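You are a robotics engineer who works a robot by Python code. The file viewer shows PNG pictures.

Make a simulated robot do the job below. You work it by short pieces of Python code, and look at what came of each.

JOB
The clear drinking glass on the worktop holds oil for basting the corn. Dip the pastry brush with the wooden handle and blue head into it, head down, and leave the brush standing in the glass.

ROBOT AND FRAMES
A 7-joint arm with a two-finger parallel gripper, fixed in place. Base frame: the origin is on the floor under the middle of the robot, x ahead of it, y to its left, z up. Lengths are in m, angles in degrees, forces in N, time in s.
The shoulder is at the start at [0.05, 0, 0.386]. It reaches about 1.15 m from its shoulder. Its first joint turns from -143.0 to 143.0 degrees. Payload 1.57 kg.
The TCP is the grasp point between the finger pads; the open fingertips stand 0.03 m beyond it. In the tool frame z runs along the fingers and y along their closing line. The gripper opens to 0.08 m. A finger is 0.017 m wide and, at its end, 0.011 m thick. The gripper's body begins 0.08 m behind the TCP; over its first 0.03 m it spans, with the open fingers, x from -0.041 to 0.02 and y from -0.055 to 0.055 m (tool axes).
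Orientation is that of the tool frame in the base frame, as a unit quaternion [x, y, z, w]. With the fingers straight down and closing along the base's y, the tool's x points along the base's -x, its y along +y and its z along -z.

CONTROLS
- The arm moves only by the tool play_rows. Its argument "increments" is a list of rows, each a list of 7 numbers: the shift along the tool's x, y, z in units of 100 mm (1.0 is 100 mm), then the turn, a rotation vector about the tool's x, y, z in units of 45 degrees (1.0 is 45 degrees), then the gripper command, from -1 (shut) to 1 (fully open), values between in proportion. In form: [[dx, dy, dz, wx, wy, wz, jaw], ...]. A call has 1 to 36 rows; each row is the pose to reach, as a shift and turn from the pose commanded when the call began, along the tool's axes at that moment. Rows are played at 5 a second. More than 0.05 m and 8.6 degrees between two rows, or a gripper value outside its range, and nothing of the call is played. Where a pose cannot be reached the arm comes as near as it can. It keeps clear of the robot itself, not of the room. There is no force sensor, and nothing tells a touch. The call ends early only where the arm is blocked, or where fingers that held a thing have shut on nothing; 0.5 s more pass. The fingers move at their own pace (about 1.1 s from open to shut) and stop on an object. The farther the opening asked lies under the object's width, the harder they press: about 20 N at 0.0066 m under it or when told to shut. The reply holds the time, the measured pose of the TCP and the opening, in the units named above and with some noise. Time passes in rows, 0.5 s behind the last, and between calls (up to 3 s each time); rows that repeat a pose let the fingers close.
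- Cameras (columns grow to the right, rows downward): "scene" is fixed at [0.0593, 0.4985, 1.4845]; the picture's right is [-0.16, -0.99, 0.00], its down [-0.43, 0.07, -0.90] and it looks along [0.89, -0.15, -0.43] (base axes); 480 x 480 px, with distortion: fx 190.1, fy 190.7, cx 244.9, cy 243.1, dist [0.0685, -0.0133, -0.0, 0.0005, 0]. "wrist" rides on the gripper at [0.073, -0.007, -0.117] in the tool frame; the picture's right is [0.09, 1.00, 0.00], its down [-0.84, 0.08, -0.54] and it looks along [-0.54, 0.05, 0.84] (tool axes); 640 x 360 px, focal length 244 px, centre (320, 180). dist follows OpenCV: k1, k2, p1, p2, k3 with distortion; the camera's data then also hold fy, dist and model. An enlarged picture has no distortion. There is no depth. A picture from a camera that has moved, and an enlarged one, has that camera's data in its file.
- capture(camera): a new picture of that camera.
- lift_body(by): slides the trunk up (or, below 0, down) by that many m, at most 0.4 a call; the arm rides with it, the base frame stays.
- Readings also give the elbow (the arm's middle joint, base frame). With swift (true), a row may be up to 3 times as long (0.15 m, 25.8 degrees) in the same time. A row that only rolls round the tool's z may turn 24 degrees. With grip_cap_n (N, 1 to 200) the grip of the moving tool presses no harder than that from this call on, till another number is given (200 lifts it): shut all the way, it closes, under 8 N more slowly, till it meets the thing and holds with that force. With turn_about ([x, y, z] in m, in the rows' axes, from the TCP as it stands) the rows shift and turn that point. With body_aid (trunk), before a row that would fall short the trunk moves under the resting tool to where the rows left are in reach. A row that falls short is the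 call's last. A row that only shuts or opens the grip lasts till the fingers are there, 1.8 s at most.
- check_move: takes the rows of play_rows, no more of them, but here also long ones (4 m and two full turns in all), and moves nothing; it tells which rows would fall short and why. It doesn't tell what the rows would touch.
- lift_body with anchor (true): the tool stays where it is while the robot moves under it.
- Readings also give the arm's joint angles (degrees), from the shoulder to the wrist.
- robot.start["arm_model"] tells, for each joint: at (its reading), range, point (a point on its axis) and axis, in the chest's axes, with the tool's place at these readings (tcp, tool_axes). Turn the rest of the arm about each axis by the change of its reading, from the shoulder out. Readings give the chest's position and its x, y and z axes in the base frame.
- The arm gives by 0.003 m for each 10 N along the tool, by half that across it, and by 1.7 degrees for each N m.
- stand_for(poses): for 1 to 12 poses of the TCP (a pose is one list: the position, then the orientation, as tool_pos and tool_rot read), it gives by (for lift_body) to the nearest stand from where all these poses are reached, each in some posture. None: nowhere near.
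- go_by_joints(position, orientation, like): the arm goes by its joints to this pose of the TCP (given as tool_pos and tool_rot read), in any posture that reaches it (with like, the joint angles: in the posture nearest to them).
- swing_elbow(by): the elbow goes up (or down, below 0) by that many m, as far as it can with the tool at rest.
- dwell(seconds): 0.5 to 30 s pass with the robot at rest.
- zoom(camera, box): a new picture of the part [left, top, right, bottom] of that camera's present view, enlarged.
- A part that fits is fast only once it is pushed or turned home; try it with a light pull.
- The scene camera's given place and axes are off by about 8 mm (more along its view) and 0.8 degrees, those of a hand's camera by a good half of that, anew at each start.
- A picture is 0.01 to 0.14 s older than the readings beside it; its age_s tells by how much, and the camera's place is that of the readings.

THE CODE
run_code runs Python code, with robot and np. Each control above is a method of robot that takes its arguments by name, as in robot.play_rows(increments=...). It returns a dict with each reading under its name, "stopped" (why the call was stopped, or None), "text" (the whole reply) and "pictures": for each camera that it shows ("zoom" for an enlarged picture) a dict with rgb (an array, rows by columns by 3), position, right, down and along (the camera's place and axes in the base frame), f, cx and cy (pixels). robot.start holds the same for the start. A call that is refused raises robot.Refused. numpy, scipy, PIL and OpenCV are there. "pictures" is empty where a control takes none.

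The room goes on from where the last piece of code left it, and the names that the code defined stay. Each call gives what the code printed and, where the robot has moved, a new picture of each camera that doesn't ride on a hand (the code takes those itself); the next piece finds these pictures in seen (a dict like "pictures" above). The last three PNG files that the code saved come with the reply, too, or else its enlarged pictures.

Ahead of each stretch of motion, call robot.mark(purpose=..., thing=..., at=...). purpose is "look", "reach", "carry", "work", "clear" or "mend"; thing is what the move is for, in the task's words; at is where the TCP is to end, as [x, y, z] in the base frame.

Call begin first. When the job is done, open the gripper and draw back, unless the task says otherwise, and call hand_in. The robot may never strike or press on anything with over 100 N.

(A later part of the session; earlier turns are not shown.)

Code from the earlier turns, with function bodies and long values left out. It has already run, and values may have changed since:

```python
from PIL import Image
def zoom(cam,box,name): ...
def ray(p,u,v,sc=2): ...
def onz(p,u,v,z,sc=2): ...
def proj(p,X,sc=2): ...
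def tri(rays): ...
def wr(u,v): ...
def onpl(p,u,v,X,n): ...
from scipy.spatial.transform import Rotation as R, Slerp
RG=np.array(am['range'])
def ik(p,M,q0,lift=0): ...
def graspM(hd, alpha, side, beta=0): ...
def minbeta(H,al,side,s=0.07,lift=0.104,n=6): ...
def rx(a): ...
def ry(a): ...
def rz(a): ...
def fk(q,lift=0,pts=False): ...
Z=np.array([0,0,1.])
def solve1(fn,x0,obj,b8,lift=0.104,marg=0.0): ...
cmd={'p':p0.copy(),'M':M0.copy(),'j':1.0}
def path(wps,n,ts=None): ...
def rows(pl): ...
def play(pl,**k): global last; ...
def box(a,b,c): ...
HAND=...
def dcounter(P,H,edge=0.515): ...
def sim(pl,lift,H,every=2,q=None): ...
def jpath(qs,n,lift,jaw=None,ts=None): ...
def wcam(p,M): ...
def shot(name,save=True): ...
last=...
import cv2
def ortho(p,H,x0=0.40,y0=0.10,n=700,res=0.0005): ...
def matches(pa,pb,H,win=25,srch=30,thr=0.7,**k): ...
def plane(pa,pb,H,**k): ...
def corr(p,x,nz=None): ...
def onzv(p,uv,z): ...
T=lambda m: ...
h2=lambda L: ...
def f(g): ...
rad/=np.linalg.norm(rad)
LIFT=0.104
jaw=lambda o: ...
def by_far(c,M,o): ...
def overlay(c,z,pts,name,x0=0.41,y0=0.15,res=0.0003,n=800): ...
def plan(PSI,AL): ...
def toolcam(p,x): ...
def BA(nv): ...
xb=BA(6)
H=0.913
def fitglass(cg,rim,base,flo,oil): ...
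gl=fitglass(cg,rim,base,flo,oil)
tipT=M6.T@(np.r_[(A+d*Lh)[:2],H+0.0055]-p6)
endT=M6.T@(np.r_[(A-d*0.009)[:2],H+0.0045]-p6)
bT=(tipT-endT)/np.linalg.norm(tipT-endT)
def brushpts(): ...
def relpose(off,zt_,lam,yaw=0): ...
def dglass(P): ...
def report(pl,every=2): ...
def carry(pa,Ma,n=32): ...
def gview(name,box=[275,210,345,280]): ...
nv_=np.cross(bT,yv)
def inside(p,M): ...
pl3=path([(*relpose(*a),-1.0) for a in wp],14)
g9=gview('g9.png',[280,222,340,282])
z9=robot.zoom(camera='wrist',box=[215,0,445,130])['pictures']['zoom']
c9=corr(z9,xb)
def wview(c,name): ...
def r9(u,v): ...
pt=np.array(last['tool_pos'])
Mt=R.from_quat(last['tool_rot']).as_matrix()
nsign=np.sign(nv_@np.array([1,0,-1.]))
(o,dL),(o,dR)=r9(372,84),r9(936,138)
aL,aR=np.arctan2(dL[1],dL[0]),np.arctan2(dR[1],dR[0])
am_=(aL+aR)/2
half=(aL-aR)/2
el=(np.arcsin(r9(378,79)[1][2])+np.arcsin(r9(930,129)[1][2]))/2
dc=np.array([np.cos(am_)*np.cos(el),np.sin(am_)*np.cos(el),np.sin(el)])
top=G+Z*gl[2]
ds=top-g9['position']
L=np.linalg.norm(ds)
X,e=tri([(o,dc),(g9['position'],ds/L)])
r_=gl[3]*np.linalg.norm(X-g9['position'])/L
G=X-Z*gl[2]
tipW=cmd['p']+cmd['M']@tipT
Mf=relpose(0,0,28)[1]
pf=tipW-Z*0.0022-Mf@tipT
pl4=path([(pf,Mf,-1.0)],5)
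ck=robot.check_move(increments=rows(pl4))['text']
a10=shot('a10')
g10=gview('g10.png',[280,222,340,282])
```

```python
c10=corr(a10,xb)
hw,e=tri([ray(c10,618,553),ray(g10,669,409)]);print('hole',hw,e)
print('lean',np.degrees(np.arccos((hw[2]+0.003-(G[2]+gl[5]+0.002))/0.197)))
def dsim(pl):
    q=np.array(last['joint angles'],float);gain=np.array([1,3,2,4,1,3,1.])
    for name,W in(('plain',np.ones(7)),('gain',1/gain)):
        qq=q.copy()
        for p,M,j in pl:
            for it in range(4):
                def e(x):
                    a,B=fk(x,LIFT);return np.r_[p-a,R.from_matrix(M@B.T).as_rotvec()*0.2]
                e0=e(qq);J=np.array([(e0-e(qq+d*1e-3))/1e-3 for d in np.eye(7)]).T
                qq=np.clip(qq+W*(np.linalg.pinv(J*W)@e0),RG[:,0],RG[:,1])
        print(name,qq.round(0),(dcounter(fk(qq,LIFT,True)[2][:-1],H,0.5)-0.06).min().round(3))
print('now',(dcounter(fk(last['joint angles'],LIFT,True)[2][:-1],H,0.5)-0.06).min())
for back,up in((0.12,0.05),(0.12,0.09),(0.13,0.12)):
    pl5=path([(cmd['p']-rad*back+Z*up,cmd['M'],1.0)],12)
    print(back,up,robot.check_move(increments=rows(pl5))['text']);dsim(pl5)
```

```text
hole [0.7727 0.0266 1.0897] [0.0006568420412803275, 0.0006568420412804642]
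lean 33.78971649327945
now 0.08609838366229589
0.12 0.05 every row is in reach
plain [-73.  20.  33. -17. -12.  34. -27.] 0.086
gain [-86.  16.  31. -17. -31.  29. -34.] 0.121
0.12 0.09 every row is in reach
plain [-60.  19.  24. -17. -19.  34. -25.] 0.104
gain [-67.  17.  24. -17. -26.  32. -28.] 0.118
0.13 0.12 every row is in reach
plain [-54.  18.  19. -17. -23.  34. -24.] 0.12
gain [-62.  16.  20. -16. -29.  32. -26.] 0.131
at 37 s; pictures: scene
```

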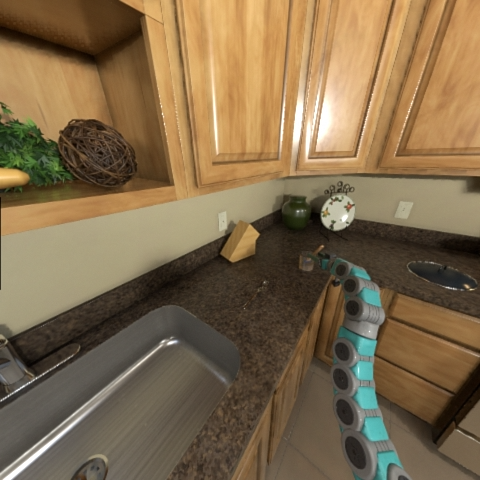

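```python
pl5=path([(cmd['p']-rad*0.13+Z*0.10,cmd['M'],1.0)],12)
ck=robot.check_move(increments=rows(pl5))['text'];print(ck)
assert 'every row' in ck
robot.mark(purpose='clear',thing='pastry brush',at=[float(v) for v in pl5[-1][0]])
play(pl5)
a11=shot('a11');g11=zoom('scene',[280,222,340,282],'g11.png');zz2=zoom('scene',[200,180,400,380],'zz2.png')
```

```text
every row is in reach
time_s: 39.6
tool_pos: [0.6611, 0.024, 1.1363]
tool_rot: [-0.017, 0.774, 0.011, 0.633]
opening: 0.0774
joint angles: [-83.4, 12.8, 24.2, -15.0, -43.8, 27.5, -32.4]
elbow: [0.2856, 0.125, 1.0155]
joints allow a turn about the tool's z of: [200.0, -140.0]
trunk travel left (down, up): [-0.21, 0.0]
chest position: [0.0008, 0.0003, 0.5747]
chest axes: [[1.0, 0.0001, -0.0013], [-0.0001, 1.0, -0.0018], [0.0013, 0.0018, 1.0]]
stopped None err [ 0.0011 -0.0006  0.0004] [-0.2507 -0.173  -0.0133]
g11.png {'position': array([0.0593, 0.4985, 1.4845]), 'right': array([-0.1627, -0.9867,  0.    ]), 'down': array([-0.4282,  0.0706, -0.9009]), 'along': array([ 0.8889, -0.1466, -0.4339]), 'f': 1532.7, 'cx': -277.9, 'cy': 168.9, 'age_s': 0.041}
zz2.png {'position': array([0.0593, 0.4985, 1.4845]), 'right': array([-0.1627, -0.9867,  0.    ]), 'down': array([-0.4282,  0.0706, -0.9009]), 'along': array([ 0.8889, -0.1466, -0.4339]), 'f': 469.3, 'cx': 111.0, 'cy': 153.7, 'age_s': 0.041}
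at 40 s; pictures: scene, a11.png, g11.png, zz2.png
```

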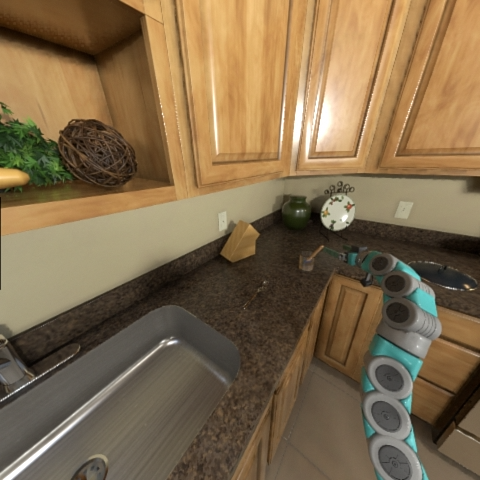

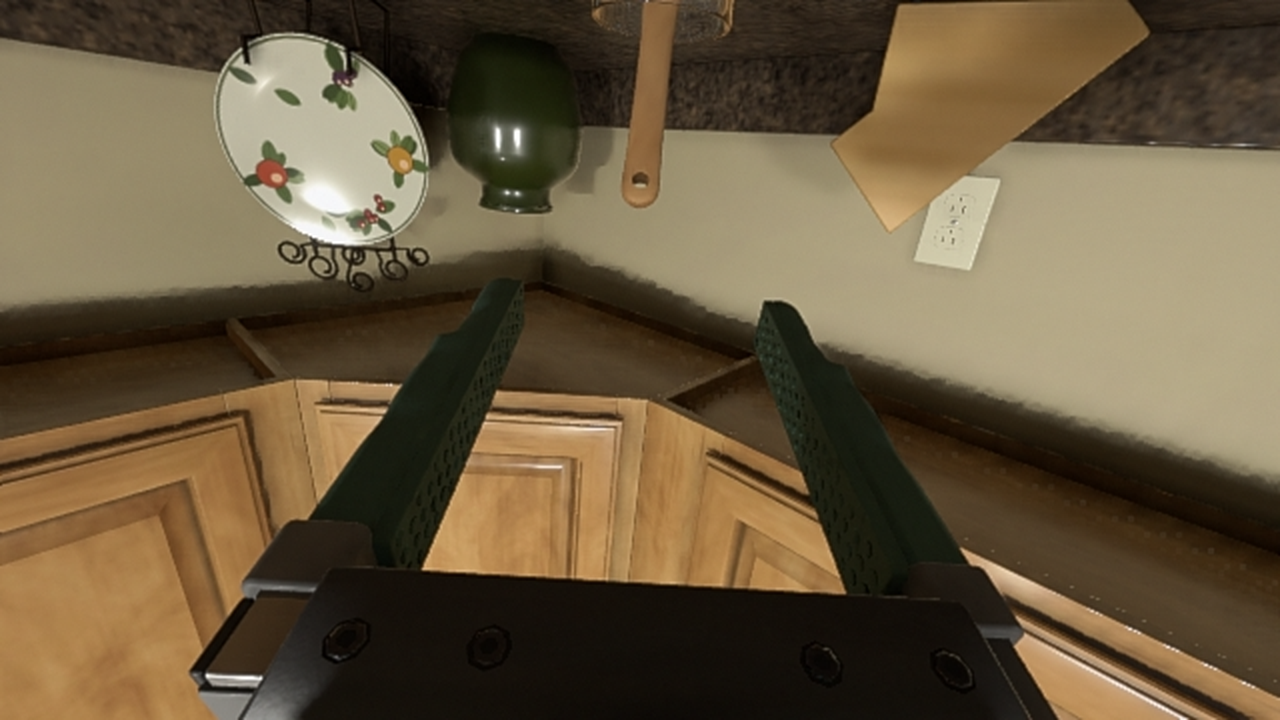

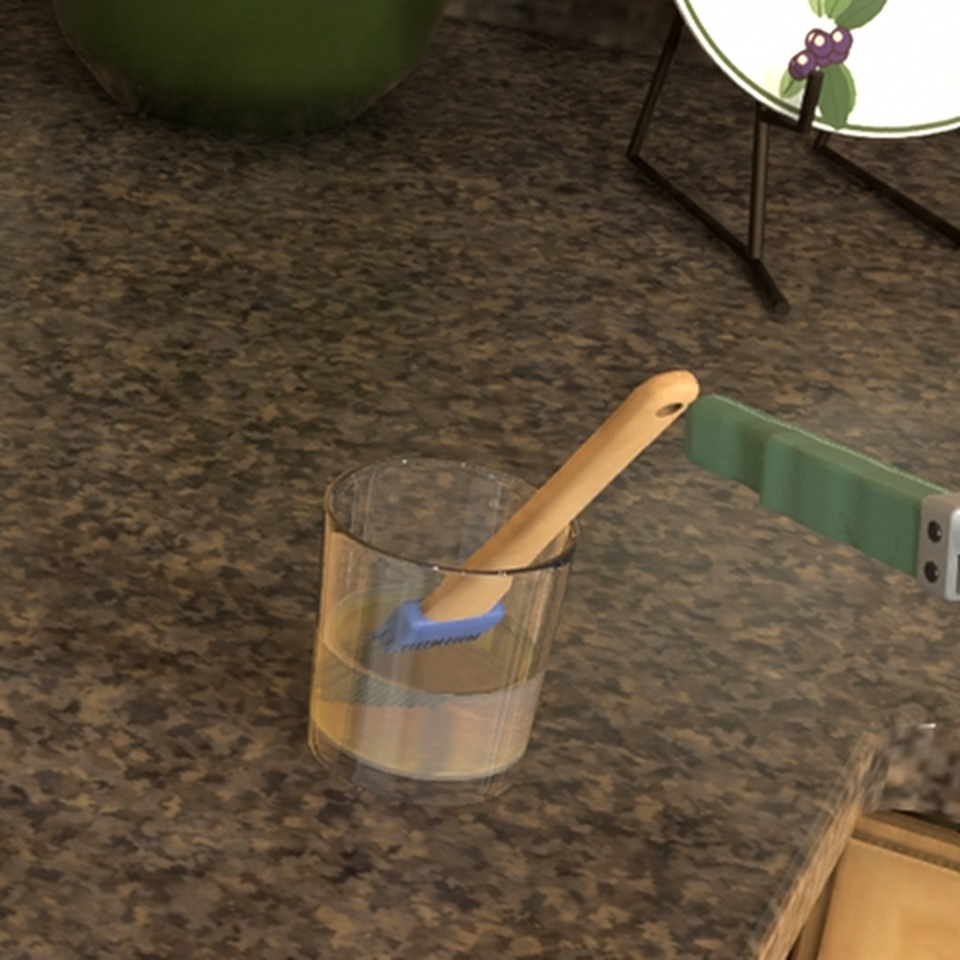

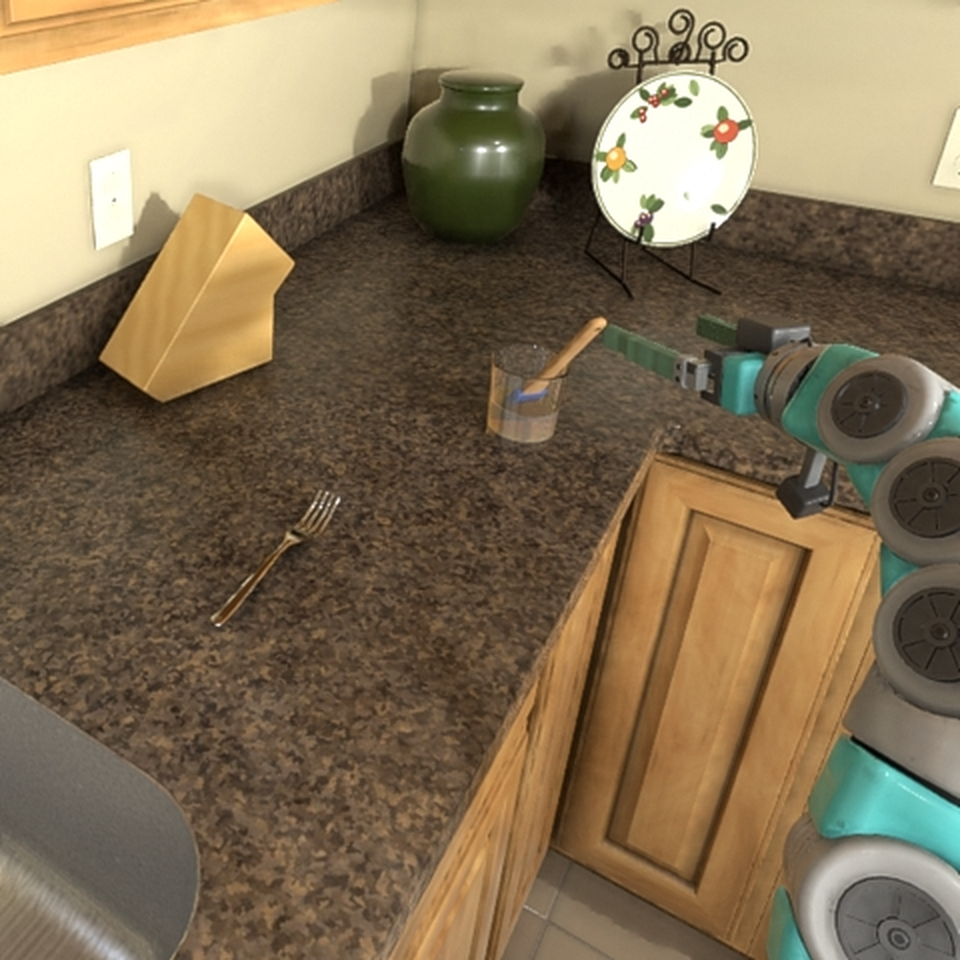

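Request:
hand_in()

```text
Handed in.
```

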